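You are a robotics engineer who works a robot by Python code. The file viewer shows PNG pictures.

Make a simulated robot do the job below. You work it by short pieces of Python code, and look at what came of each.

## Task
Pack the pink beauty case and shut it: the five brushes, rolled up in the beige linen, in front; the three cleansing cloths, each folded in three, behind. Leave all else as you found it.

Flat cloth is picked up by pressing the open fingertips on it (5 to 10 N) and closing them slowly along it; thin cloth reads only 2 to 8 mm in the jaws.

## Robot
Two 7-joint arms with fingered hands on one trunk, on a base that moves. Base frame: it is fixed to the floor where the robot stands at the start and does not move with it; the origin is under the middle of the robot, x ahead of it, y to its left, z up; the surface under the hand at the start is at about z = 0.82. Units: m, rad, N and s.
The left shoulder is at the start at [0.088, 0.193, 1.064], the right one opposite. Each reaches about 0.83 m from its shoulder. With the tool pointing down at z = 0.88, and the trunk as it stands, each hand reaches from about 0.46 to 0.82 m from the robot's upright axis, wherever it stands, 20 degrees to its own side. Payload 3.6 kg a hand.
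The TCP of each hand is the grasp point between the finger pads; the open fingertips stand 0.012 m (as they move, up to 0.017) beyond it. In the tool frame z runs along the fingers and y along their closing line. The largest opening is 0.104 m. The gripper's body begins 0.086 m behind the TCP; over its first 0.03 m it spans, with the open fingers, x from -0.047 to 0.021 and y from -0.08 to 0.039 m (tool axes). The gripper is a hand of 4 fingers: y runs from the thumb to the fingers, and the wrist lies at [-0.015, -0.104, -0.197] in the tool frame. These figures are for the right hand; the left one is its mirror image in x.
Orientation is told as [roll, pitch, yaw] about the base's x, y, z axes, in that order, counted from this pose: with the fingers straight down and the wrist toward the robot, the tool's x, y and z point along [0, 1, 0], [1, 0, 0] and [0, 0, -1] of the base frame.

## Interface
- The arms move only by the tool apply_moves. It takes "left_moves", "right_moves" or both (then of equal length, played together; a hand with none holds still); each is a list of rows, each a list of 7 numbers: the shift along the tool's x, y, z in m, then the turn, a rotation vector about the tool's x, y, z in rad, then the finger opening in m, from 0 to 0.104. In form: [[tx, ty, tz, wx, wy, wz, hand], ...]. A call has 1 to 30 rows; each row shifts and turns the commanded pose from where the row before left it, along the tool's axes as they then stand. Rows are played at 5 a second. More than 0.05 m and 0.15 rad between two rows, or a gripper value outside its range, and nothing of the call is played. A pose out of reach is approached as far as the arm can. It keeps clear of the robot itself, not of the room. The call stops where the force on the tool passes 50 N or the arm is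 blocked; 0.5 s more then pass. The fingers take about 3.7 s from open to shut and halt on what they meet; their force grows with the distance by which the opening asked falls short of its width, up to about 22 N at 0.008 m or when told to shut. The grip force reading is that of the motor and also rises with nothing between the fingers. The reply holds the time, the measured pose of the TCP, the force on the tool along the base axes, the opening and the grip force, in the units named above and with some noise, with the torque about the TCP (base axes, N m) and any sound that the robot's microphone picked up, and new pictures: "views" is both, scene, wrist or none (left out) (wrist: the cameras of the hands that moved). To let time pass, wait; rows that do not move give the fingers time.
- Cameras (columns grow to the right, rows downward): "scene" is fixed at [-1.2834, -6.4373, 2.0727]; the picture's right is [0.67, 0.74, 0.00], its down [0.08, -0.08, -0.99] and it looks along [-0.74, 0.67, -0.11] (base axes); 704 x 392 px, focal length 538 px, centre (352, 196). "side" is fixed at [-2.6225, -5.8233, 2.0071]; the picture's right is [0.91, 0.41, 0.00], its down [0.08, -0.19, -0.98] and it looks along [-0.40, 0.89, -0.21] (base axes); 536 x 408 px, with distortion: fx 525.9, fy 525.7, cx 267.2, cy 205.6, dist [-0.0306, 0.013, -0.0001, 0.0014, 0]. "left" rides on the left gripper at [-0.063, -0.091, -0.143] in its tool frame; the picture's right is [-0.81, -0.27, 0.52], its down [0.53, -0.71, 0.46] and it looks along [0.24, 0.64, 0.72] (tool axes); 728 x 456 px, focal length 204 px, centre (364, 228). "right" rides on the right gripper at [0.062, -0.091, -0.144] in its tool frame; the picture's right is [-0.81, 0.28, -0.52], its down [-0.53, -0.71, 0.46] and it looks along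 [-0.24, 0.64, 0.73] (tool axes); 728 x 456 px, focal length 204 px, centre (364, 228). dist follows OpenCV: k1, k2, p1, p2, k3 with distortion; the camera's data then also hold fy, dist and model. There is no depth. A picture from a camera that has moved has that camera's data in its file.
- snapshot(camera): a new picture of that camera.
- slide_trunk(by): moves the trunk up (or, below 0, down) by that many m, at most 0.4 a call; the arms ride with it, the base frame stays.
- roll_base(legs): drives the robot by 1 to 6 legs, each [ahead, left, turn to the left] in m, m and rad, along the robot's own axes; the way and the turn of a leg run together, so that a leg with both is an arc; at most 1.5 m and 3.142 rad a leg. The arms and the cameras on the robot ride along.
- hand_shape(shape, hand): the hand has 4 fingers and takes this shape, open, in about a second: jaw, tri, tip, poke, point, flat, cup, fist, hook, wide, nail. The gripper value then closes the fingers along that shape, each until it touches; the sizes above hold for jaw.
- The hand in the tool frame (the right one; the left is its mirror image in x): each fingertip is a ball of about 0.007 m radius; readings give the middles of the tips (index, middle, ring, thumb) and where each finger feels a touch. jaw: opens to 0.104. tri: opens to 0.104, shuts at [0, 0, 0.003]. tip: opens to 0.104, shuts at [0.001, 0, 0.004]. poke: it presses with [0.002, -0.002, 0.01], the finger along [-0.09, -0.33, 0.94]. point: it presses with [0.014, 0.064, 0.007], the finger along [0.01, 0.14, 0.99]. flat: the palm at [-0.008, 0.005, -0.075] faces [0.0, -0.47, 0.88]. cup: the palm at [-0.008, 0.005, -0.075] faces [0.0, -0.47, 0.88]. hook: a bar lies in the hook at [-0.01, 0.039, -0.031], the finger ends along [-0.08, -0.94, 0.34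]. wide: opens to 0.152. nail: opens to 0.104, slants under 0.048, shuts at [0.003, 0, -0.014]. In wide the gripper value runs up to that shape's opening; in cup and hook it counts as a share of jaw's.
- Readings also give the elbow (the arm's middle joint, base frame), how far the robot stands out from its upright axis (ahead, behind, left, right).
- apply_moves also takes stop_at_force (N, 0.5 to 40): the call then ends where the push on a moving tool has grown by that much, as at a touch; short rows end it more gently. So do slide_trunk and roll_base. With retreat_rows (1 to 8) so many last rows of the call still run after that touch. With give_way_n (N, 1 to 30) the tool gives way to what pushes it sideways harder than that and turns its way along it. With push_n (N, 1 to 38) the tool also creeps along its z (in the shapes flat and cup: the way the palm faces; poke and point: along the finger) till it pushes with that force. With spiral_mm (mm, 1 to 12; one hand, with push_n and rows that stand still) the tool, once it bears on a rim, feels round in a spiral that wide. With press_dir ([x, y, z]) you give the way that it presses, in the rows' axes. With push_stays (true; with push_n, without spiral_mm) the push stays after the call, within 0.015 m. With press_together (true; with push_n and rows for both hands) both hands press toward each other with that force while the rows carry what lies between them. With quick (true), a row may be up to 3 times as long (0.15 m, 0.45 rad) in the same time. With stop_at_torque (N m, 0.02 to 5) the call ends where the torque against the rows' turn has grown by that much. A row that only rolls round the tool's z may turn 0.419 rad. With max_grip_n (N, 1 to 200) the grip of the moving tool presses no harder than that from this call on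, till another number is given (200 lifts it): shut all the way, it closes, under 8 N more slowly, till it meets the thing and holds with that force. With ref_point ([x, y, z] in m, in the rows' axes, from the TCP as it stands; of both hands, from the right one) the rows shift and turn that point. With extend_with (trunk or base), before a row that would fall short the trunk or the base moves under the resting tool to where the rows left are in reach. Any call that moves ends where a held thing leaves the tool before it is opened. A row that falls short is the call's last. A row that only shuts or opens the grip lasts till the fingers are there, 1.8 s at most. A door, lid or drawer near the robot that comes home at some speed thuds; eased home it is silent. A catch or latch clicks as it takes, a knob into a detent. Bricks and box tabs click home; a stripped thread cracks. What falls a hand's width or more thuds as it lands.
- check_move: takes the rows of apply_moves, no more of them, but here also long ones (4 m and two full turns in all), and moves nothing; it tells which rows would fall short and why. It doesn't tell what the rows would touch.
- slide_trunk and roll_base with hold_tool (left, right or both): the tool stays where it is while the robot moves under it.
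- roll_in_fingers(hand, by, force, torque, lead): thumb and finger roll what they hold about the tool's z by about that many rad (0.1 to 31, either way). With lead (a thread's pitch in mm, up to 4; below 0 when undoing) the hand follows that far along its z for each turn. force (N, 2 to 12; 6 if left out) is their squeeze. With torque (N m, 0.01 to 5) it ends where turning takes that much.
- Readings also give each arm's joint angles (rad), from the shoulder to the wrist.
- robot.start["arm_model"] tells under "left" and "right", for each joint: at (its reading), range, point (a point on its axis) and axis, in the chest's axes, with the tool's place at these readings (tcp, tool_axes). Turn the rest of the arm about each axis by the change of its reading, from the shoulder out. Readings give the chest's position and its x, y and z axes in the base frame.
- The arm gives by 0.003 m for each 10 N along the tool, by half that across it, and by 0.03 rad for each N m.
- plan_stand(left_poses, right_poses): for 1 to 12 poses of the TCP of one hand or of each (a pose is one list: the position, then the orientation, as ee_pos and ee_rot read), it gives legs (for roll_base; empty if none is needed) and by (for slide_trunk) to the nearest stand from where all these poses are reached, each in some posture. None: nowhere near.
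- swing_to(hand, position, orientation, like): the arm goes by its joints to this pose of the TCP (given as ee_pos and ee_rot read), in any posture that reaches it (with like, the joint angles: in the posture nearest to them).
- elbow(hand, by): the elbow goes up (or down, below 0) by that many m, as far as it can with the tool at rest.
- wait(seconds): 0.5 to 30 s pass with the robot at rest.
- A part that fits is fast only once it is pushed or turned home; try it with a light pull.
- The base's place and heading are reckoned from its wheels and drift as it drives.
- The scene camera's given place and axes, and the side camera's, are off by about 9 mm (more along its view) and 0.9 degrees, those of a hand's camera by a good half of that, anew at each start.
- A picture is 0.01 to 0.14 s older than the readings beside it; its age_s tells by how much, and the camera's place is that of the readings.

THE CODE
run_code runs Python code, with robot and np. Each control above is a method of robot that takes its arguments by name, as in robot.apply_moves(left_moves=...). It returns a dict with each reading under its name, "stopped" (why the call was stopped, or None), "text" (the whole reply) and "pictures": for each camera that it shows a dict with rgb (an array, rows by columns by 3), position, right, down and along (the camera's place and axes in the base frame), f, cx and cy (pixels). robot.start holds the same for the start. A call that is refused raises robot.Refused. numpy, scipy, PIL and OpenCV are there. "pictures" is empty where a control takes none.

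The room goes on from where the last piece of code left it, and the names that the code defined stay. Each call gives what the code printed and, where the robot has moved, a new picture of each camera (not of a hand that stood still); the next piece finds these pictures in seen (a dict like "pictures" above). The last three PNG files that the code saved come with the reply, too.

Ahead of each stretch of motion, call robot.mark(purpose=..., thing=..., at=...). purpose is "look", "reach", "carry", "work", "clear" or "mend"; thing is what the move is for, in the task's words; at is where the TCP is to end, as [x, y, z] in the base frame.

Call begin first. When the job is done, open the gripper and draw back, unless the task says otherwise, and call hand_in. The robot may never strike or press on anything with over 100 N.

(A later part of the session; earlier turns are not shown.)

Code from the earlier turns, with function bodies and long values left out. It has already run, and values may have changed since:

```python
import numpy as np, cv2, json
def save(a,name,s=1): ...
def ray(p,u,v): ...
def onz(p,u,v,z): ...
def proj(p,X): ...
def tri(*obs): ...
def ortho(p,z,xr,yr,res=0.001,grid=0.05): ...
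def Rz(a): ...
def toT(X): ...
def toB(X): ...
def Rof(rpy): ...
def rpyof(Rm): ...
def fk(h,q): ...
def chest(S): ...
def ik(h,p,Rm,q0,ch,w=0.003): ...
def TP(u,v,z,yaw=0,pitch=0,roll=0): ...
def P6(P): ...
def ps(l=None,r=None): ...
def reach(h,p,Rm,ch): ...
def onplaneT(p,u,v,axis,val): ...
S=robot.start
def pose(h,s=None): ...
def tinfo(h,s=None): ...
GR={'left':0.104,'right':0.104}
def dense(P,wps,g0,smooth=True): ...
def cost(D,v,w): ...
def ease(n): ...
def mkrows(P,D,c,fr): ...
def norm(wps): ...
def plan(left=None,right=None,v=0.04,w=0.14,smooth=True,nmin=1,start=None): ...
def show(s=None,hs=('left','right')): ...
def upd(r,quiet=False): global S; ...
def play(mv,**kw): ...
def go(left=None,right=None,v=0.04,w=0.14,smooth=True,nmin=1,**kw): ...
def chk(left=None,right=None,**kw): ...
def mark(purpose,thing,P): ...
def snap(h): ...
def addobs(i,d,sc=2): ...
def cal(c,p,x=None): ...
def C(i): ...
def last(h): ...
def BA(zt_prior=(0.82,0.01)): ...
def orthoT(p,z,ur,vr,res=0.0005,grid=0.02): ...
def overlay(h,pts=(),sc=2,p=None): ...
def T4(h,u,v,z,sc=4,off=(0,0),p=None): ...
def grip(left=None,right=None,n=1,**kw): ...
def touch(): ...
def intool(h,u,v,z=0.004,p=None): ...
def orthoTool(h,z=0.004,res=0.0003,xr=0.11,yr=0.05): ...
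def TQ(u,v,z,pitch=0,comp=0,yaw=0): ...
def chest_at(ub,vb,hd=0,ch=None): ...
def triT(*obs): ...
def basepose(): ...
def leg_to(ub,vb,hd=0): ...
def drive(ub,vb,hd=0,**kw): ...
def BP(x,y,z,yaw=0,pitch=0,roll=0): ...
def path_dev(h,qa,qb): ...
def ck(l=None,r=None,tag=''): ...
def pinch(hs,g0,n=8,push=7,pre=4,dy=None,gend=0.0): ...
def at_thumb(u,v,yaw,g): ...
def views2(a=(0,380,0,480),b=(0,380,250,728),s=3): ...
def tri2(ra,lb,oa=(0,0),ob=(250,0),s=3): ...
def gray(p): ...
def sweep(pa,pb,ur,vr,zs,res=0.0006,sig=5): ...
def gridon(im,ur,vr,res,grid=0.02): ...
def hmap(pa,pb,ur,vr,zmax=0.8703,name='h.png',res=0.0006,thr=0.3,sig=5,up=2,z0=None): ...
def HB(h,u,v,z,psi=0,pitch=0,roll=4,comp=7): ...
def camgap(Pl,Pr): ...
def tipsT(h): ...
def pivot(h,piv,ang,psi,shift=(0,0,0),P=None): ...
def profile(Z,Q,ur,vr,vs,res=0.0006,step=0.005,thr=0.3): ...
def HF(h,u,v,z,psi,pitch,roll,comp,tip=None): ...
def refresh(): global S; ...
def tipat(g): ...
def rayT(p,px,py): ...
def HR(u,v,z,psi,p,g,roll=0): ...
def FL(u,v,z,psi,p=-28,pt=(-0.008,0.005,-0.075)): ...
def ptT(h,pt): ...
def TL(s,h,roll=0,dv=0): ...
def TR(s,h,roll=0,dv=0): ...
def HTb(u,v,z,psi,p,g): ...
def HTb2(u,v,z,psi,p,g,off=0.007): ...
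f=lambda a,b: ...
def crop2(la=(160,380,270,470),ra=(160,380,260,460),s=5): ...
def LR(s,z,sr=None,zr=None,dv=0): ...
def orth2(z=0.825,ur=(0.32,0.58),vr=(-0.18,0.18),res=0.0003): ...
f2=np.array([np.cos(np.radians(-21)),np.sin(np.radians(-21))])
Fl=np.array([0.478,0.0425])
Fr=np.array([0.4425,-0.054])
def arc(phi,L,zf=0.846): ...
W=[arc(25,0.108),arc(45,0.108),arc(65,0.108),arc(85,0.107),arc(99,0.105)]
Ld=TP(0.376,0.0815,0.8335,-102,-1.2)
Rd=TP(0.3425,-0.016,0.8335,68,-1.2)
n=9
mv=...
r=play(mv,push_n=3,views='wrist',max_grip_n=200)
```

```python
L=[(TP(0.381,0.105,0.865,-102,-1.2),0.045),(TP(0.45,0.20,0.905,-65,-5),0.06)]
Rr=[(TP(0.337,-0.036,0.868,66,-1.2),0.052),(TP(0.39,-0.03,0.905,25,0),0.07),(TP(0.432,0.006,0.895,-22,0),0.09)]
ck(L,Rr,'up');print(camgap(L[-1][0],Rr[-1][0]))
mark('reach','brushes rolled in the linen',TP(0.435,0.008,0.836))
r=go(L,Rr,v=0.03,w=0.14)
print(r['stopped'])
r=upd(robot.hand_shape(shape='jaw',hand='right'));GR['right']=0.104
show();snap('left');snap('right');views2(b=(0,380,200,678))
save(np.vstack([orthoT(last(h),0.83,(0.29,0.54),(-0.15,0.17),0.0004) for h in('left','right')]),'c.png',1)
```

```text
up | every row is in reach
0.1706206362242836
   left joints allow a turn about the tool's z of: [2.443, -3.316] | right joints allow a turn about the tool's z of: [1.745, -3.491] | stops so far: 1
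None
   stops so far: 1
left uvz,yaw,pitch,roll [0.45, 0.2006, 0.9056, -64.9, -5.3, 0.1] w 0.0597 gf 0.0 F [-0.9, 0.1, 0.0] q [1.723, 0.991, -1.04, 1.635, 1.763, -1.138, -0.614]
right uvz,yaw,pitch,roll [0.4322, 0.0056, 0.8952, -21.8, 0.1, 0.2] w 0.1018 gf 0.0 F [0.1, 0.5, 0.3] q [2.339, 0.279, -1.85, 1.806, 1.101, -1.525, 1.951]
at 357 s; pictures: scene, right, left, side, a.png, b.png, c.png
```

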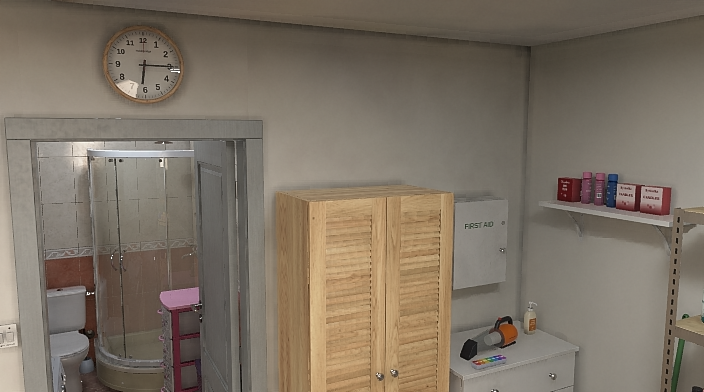

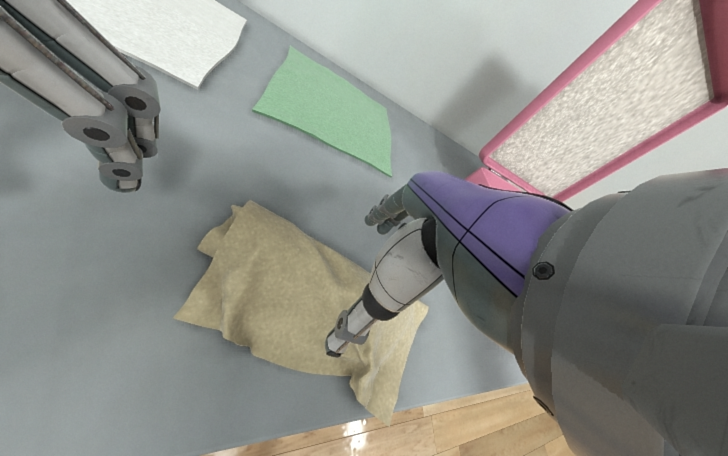

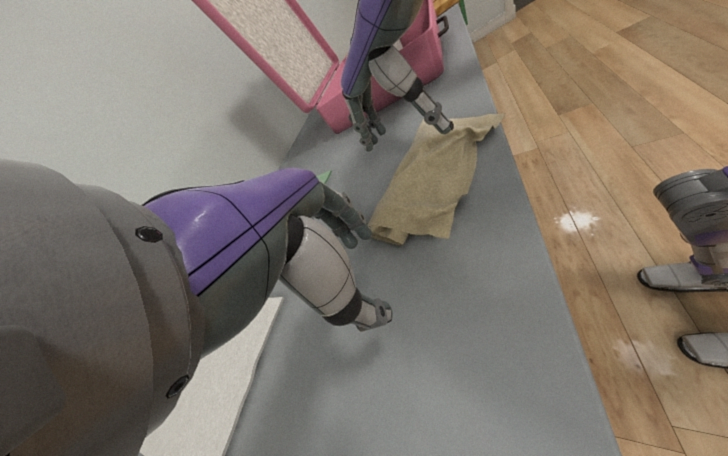

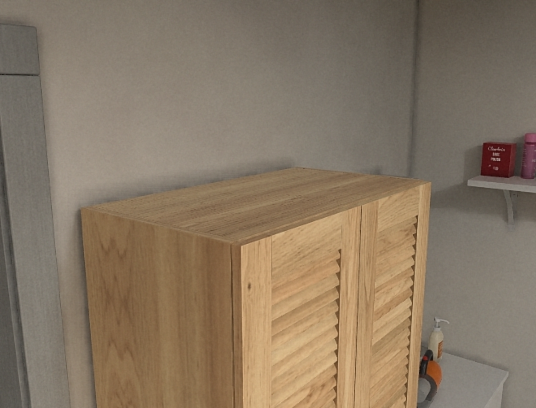

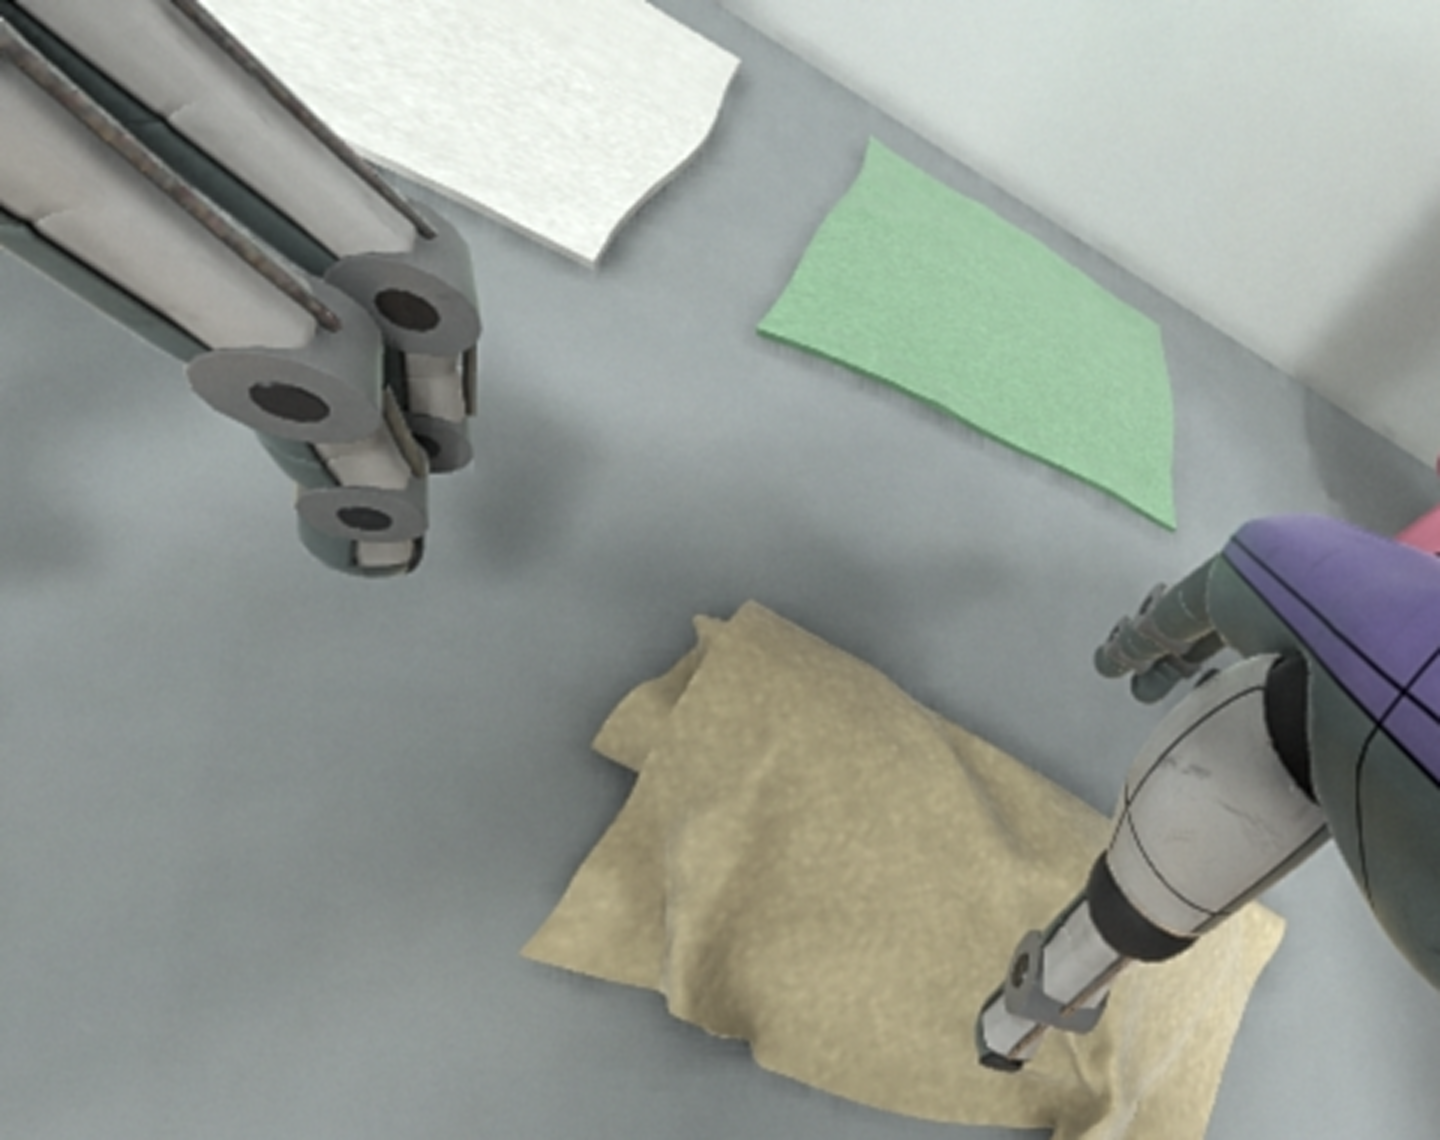

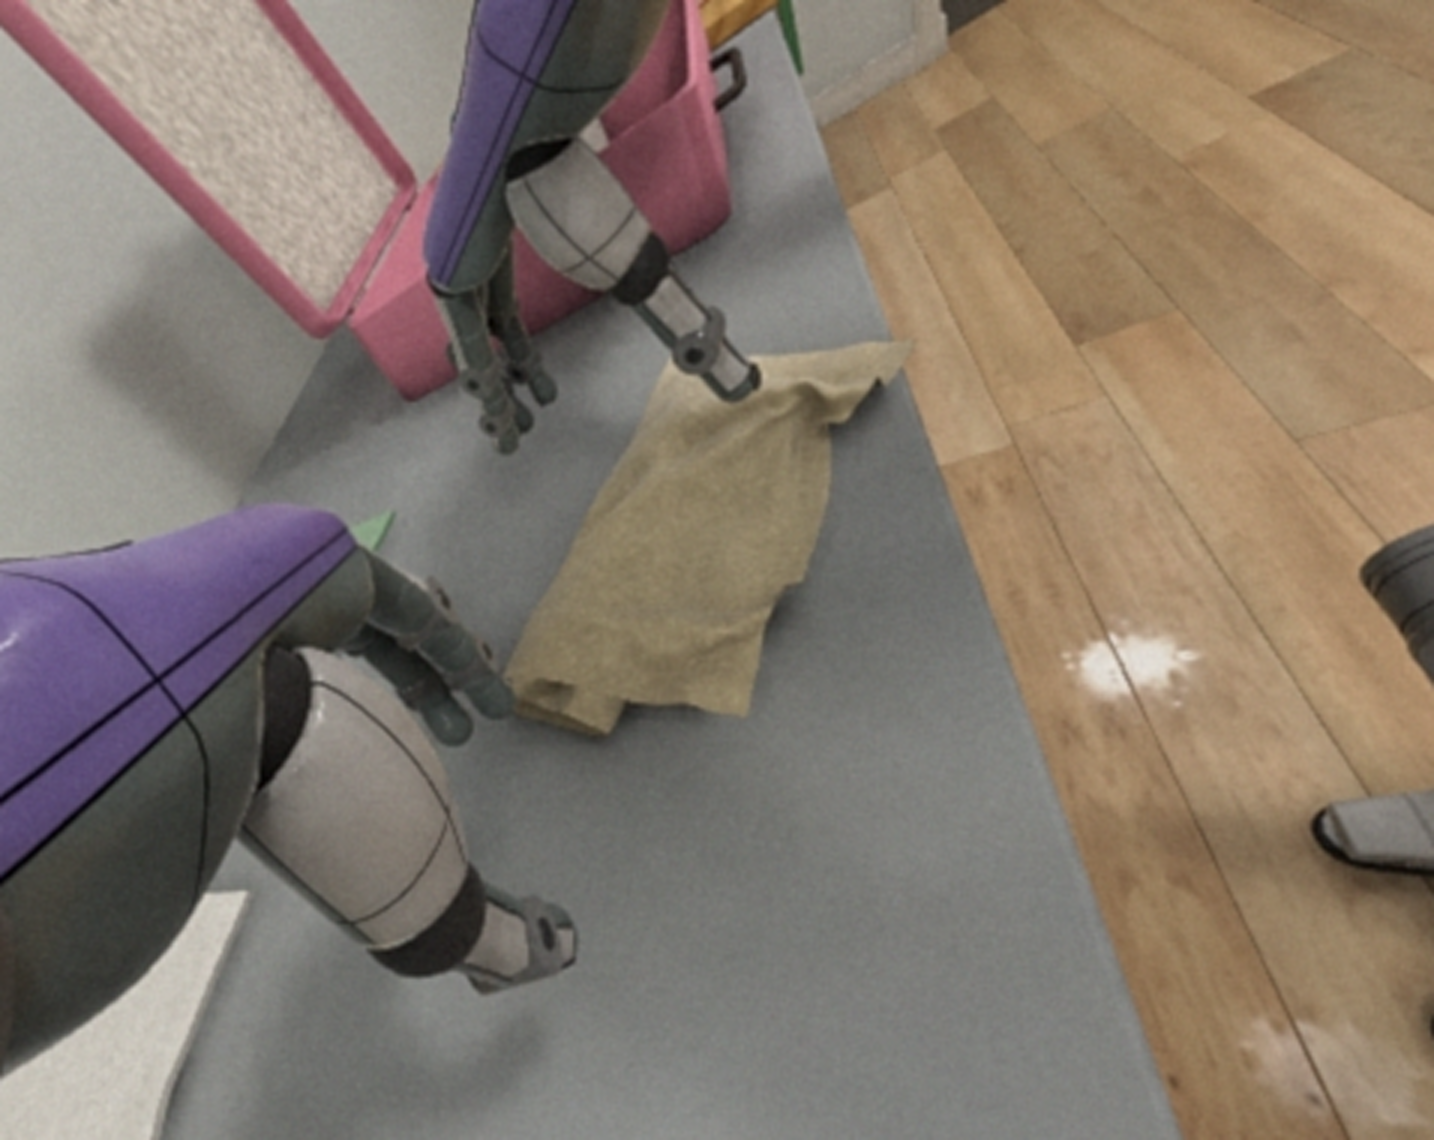

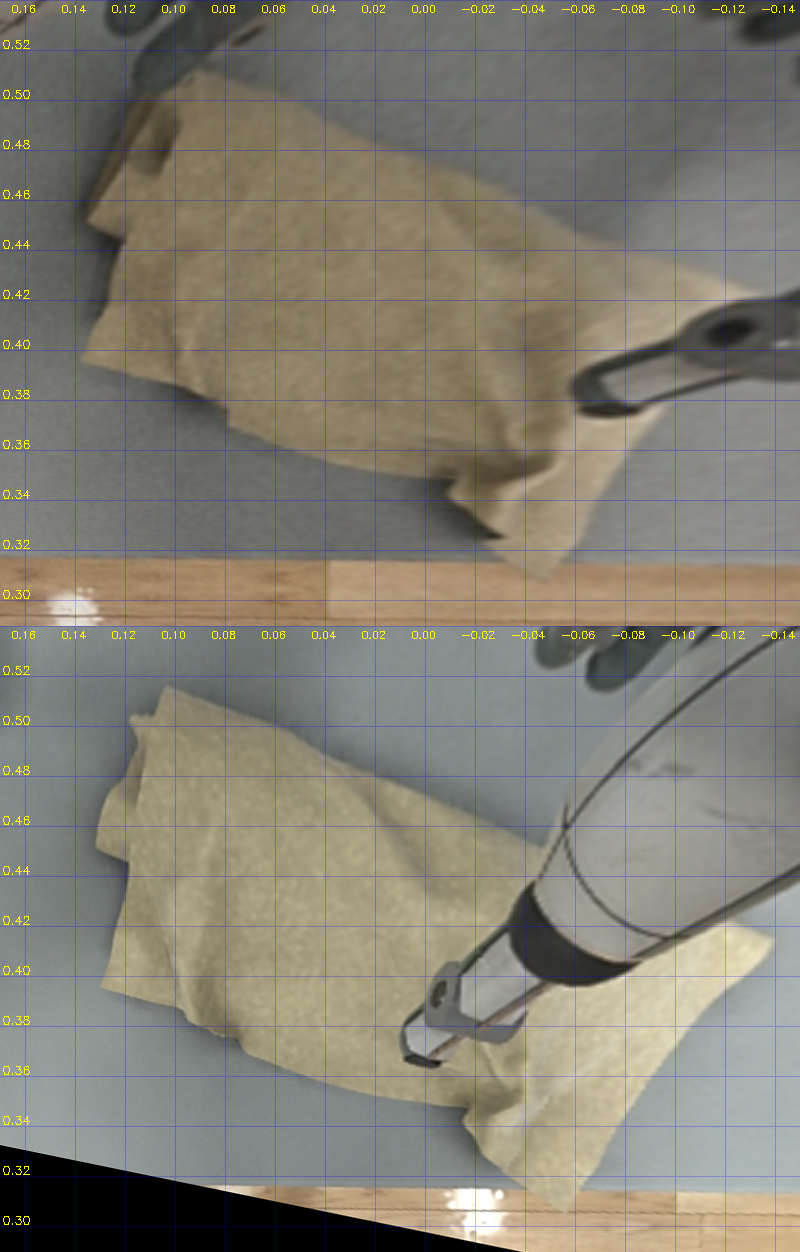

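```python
G=TP(0.4425,0.0115,0.8343,-22,0.5)
mark('reach','brushes rolled in the linen',G)
r=go(right=[(TP(0.4435,0.011,0.872,-22,0.5),0.074),(G,0.072)],nmin=9,v=0.012)
print(r['stopped']);print(tipsT('right'),S['right_gripper_width'])
n=12
r=play({'right_moves':[[0,-0.008/n,0,0,0,0,float(x)] for x in np.linspace(0.072,0.0,n+1)[1:]]+[[0]*7]*2},max_grip_n=12,views='wrist')
print(r['stopped']);show();touch();print(tipsT('right'));snap('left');views2(b=(0,380,200,678))
```

```text
right joints allow a turn about the tool's z of: [1.745, -1.222] | stops so far: 1
None
[[ 0.4853  0.0011  0.8293]
 [ 0.4782 -0.0149  0.8296]
 [ 0.4734 -0.0308  0.8337]
 [ 0.4019  0.0289  0.8309]] 0.0725
   right_touch: [[0.006, 0.0285, 0.0059], [-0.0103, 0.0281, 0.0053], -, [-0.0002, -0.0255, 0.0067]] | right joints allow a turn about the tool's z of: [1.92, -1.222] | stops so far: 1
None
left uvz,yaw,pitch,roll [0.4498, 0.2006, 0.9057, -64.9, -5.3, 0.1] w 0.0597 gf 0.0 F [-0.8, -0.0, -0.2] q [1.723, 0.991, -1.04, 1.635, 1.763, -1.138, -0.614]
right uvz,yaw,pitch,roll [0.4363, 0.014, 0.8373, -22.3, 0.5, 0.2] w 0.0503 gf 4.9 F [1.4, -0.5, 6.5] q [2.231, 0.229, -1.911, 1.735, 1.004, -1.473, 2.002]
left touch None tips [[-0.009, 0.0372, 0.0046], [0.0078, 0.0365, 0.0027], [0.0255, -0.0082, -0.0545], [0.0005, -0.0374, 0.0034]]
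right touch [[0.006, 0.0285, 0.0059], [-0.0103, 0.0281, 0.0053], None, [-0.0002, -0.0255, 0.0067]] tips [[0.0055, 0.0334, 0.0043], [-0.0108, 0.0337, 0.0044], [-0.0285, 0.0296, 0.0002], [0.0006, -0.0314, 0.0032]]
[[ 0.4693  0.0065  0.8327]
 [ 0.4634 -0.0087  0.8326]
 [ 0.4529 -0.0236  0.8367]
 [ 0.4075  0.0265  0.8344]]
at 364 s; pictures: scene, right, side, a.png, b.png
```

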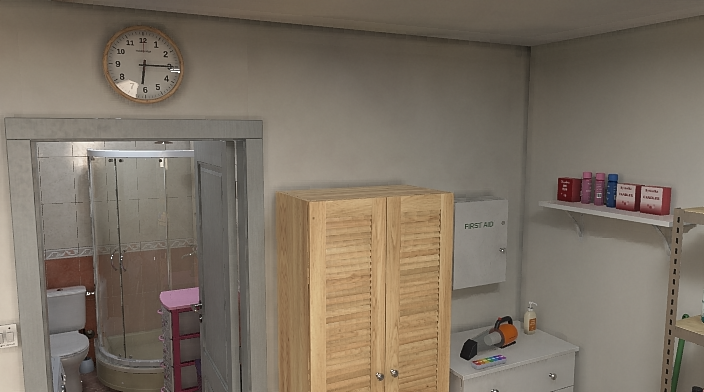

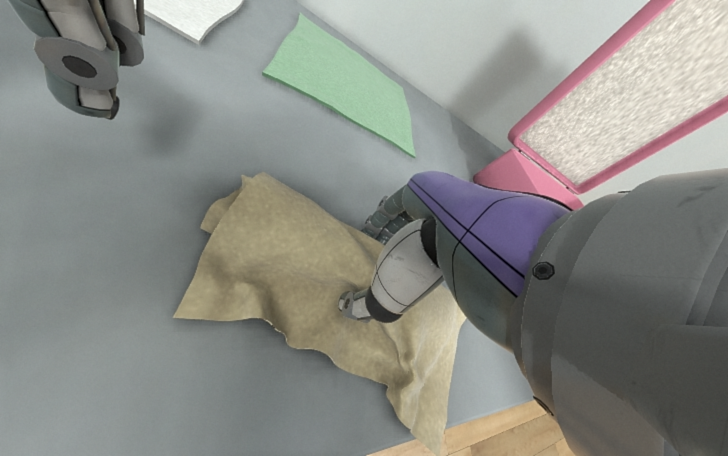

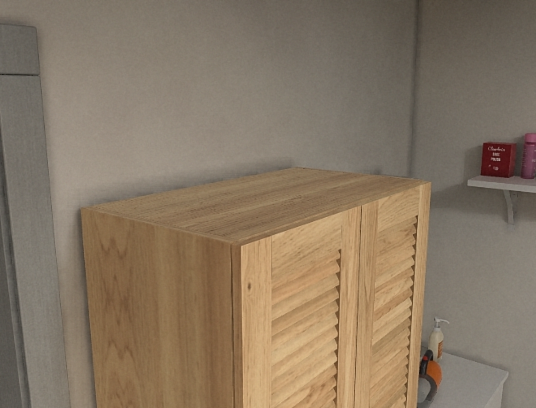

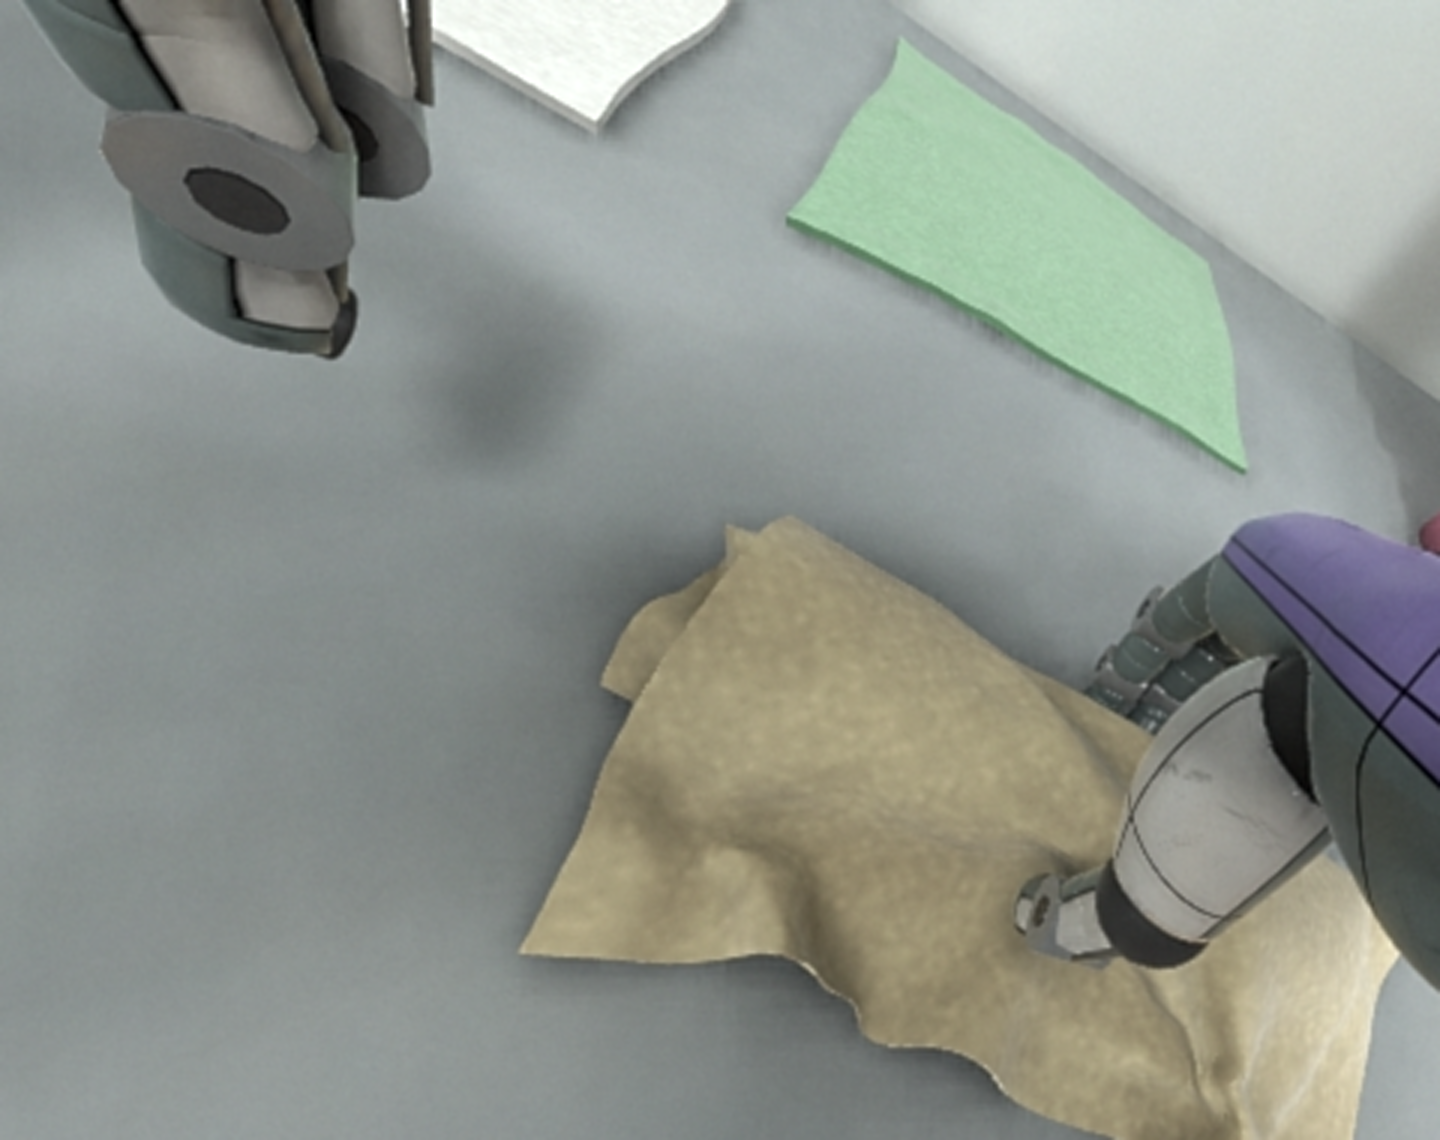

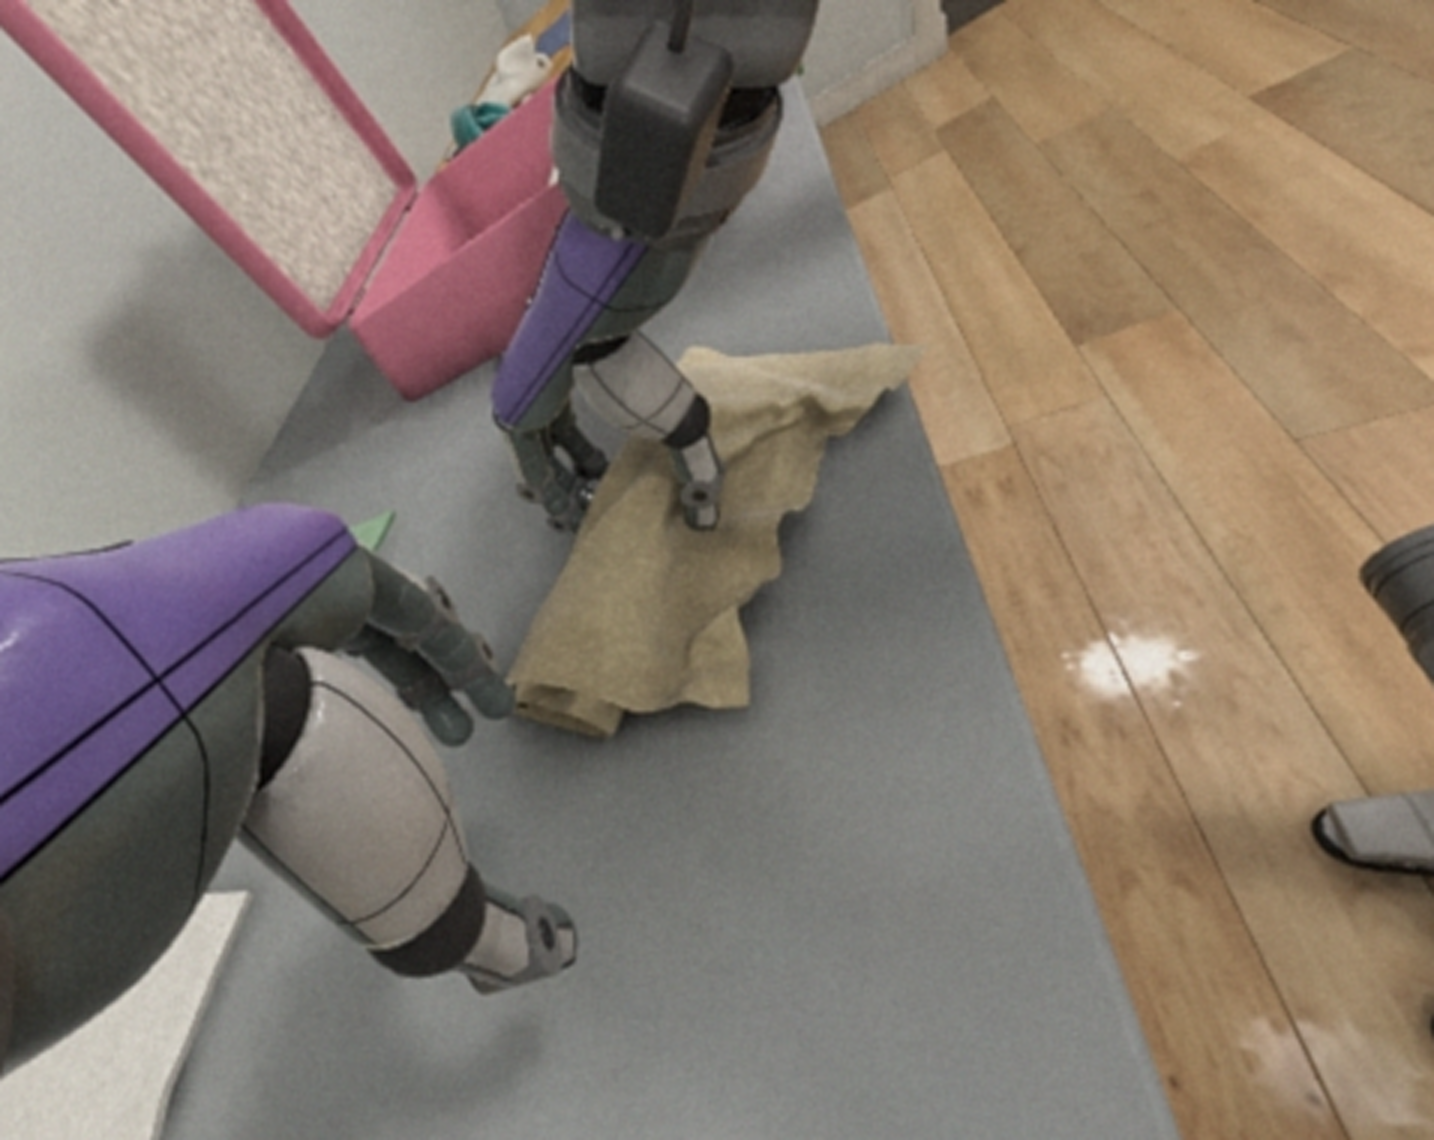

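```python
GR['right']=0.0
mark('carry','brushes rolled in the linen',TP(0.44,0.012,0.86))
r=go(right=[TP(0.437,0.0135,0.858,-22,0.5)],v=0.005,views='wrist')
print(r['stopped']);show();touch();print(tipsT('right'));snap('left');views2(b=(0,380,200,678))
```

```text
right joints allow a turn about the tool's z of: [1.92, -3.142] | stops so far: 1
None
left uvz,yaw,pitch,roll [0.45, 0.2006, 0.9056, -64.9, -5.3, 0.1] w 0.0597 gf 0.1 F [-0.9, 0.2, -0.1] q [1.723, 0.991, -1.038, 1.635, 1.763, -1.138, -0.614]
right uvz,yaw,pitch,roll [0.4357, 0.0144, 0.8552, -21.7, 0.7, -0.3] w 0.0281 gf 12.0 F [0.4, 0.1, 0.2] q [2.258, 0.236, -1.883, 1.745, 1.038, -1.496, 1.967]
left touch None tips [[-0.009, 0.0372, 0.0046], [0.0078, 0.0365, 0.0027], [0.0255, -0.0082, -0.0545], [0.0005, -0.0374, 0.0034]]
right touch None tips [[0.0053, 0.0164, 0.0019], [-0.0114, 0.0195, 0.0018], [-0.0278, 0.0187, 0.0], [0.0009, -0.009, -0.0002]]
[[ 0.4529  0.0133  0.8531]
 [ 0.4496 -0.0034  0.8532]
 [ 0.4428 -0.0183  0.8551]
 [ 0.4277  0.0186  0.8555]]
at 366 s; pictures: scene, right, side, a.png, b.png
```

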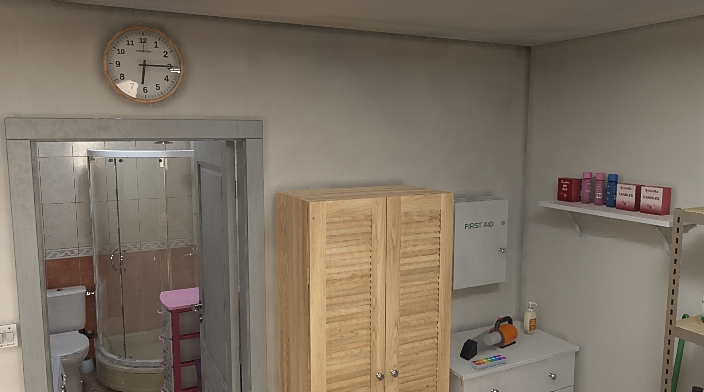

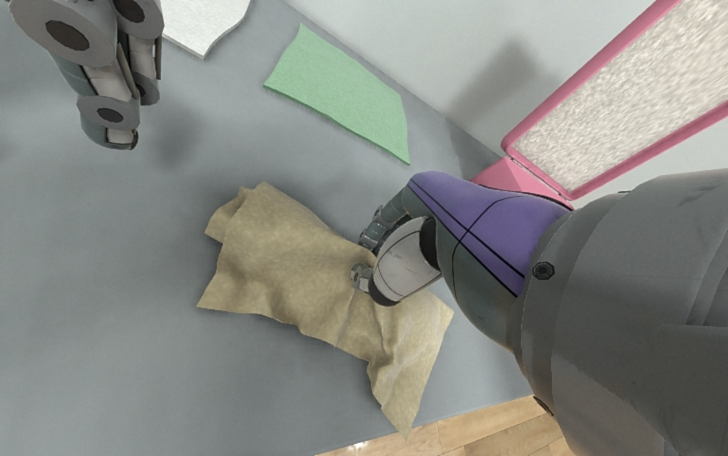

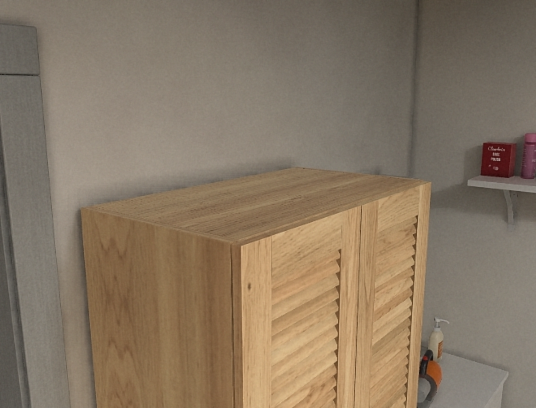

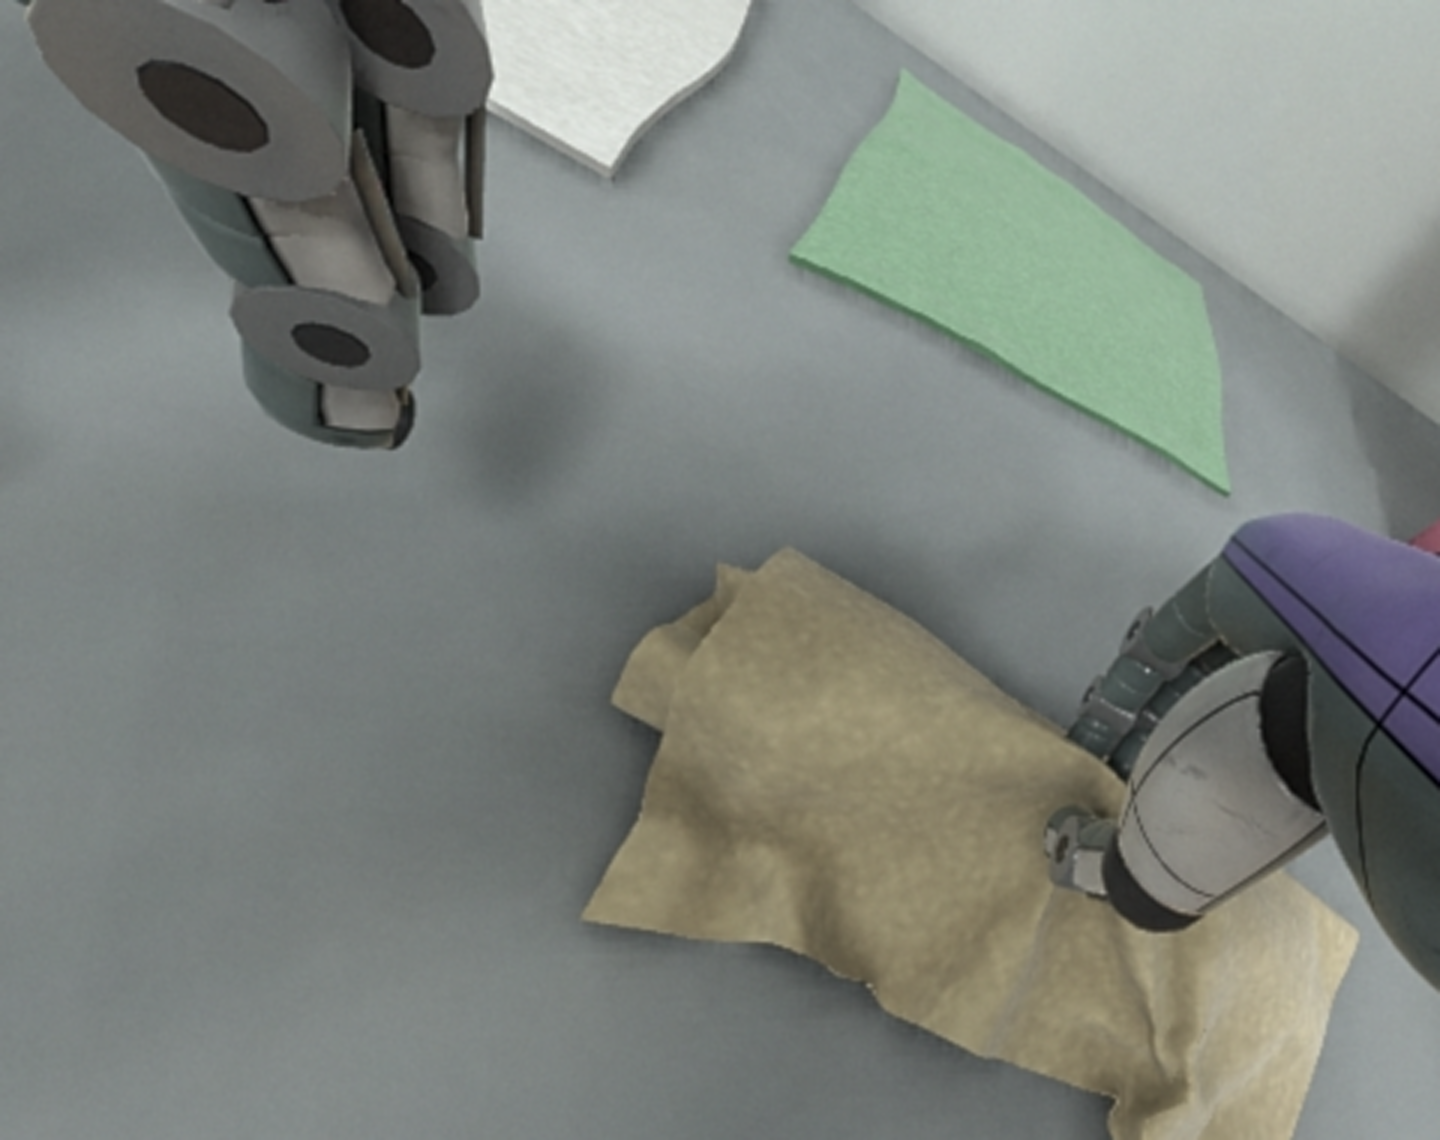

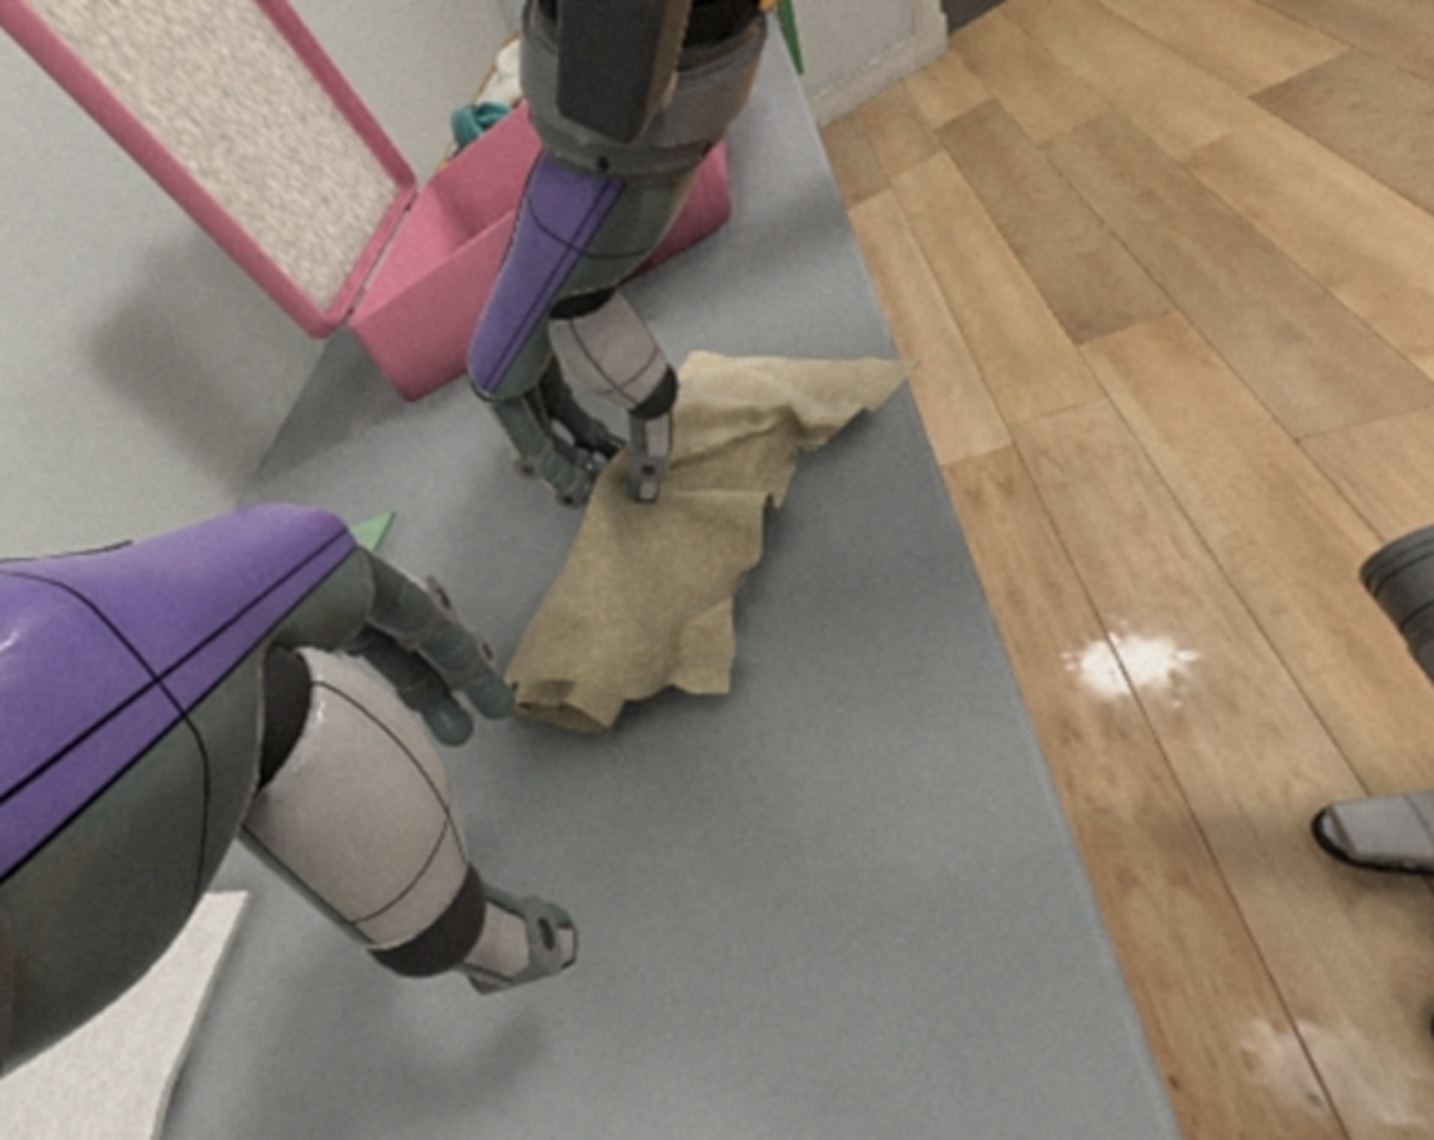

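```python
mark('carry','brushes rolled in the linen',TP(0.45,-0.01,0.905))
r=go(right=[TP(0.44,0.01,0.885,-20,0),TP(0.45,-0.005,0.91,-12,0)],v=0.01,w=0.07,views='wrist')
print(r['stopped']);show();touch();snap('left');views2(a=(100,456,100,560),b=(20,300,300,620))
```

```text
right joints allow a turn about the tool's z of: [1.92, -2.967] | stops so far: 1
None
left uvz,yaw,pitch,roll [0.45, 0.2006, 0.9055, -64.8, -5.3, 0.1] w 0.0597 gf 0.0 F [-0.9, 0.2, -0.2] q [1.723, 0.991, -1.038, 1.635, 1.763, -1.14, -0.614]
right uvz,yaw,pitch,roll [0.4497, -0.0047, 0.9097, -12.1, -0.3, 0.0] w 0.0062 gf 11.9 F [0.3, 0.2, 0.0] q [2.358, 0.36, -1.836, 1.813, 1.075, -1.415, 1.744]
left touch None tips [[-0.009, 0.0372, 0.0046], [0.0078, 0.0365, 0.0027], [0.0255, -0.0082, -0.0545], [0.0005, -0.0374, 0.0034]]
right touch None tips [[0.0064, 0.011, 0.0036], [-0.0102, 0.0077, 0.003], [-0.0281, 0.0069, -0.0001], [0.0007, -0.0014, -0.0002]]
at 369 s; pictures: scene, right, side, a.png, b.png
```

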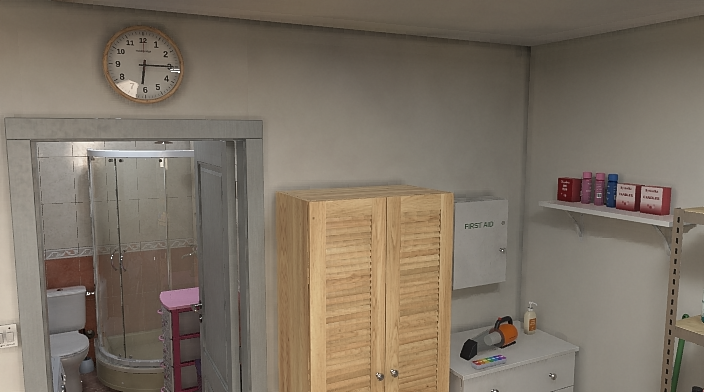

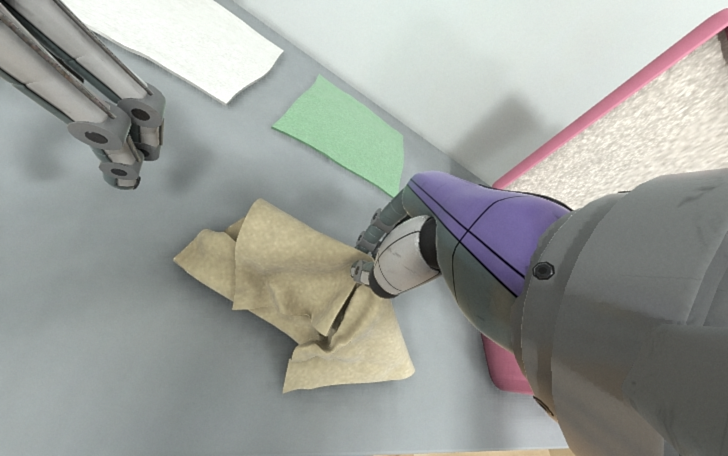

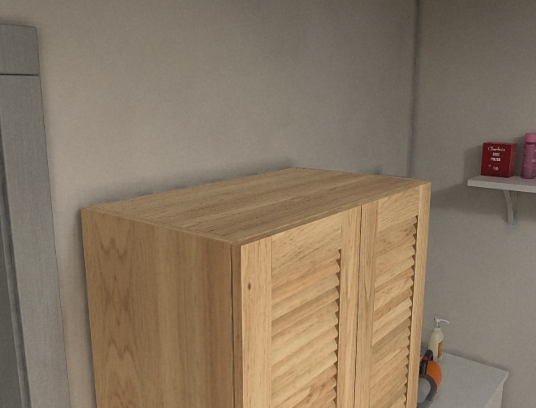

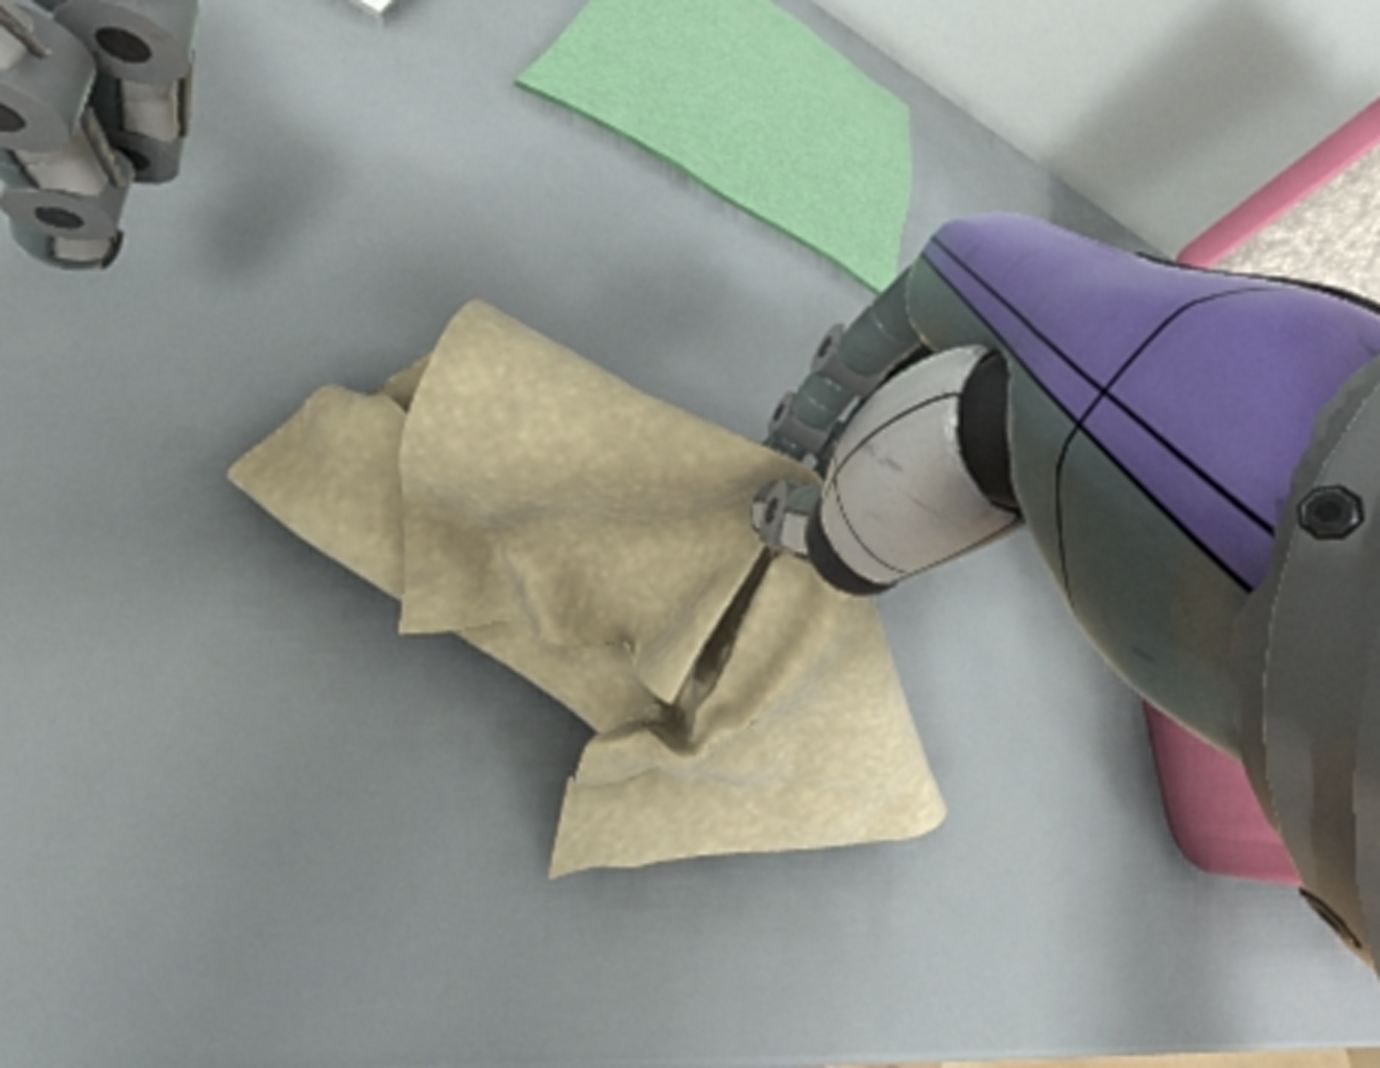

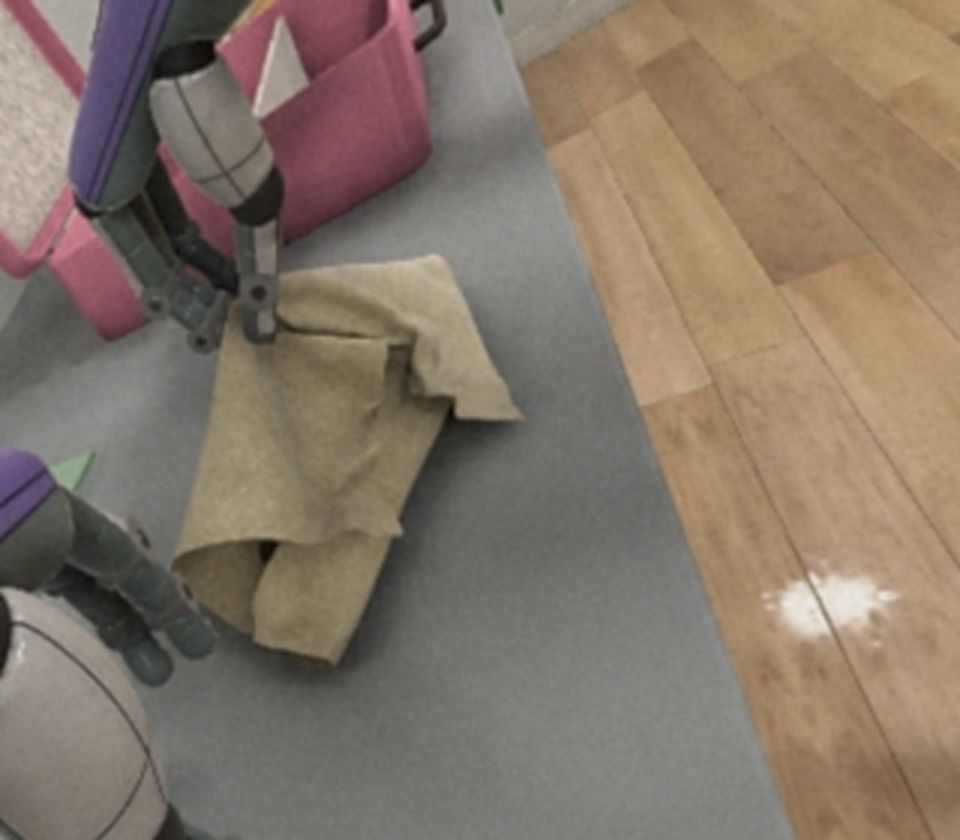

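```python
save(np.vstack([orthoT(last(h),0.826,(0.29,0.54),(-0.15,0.17),0.0004) for h in('left','right')]),'c.png',1)
save(last('left')['rgb'][80:260,340:490],'a.png',7)
```

```text
at 369 s; pictures: c.png, a.png
```

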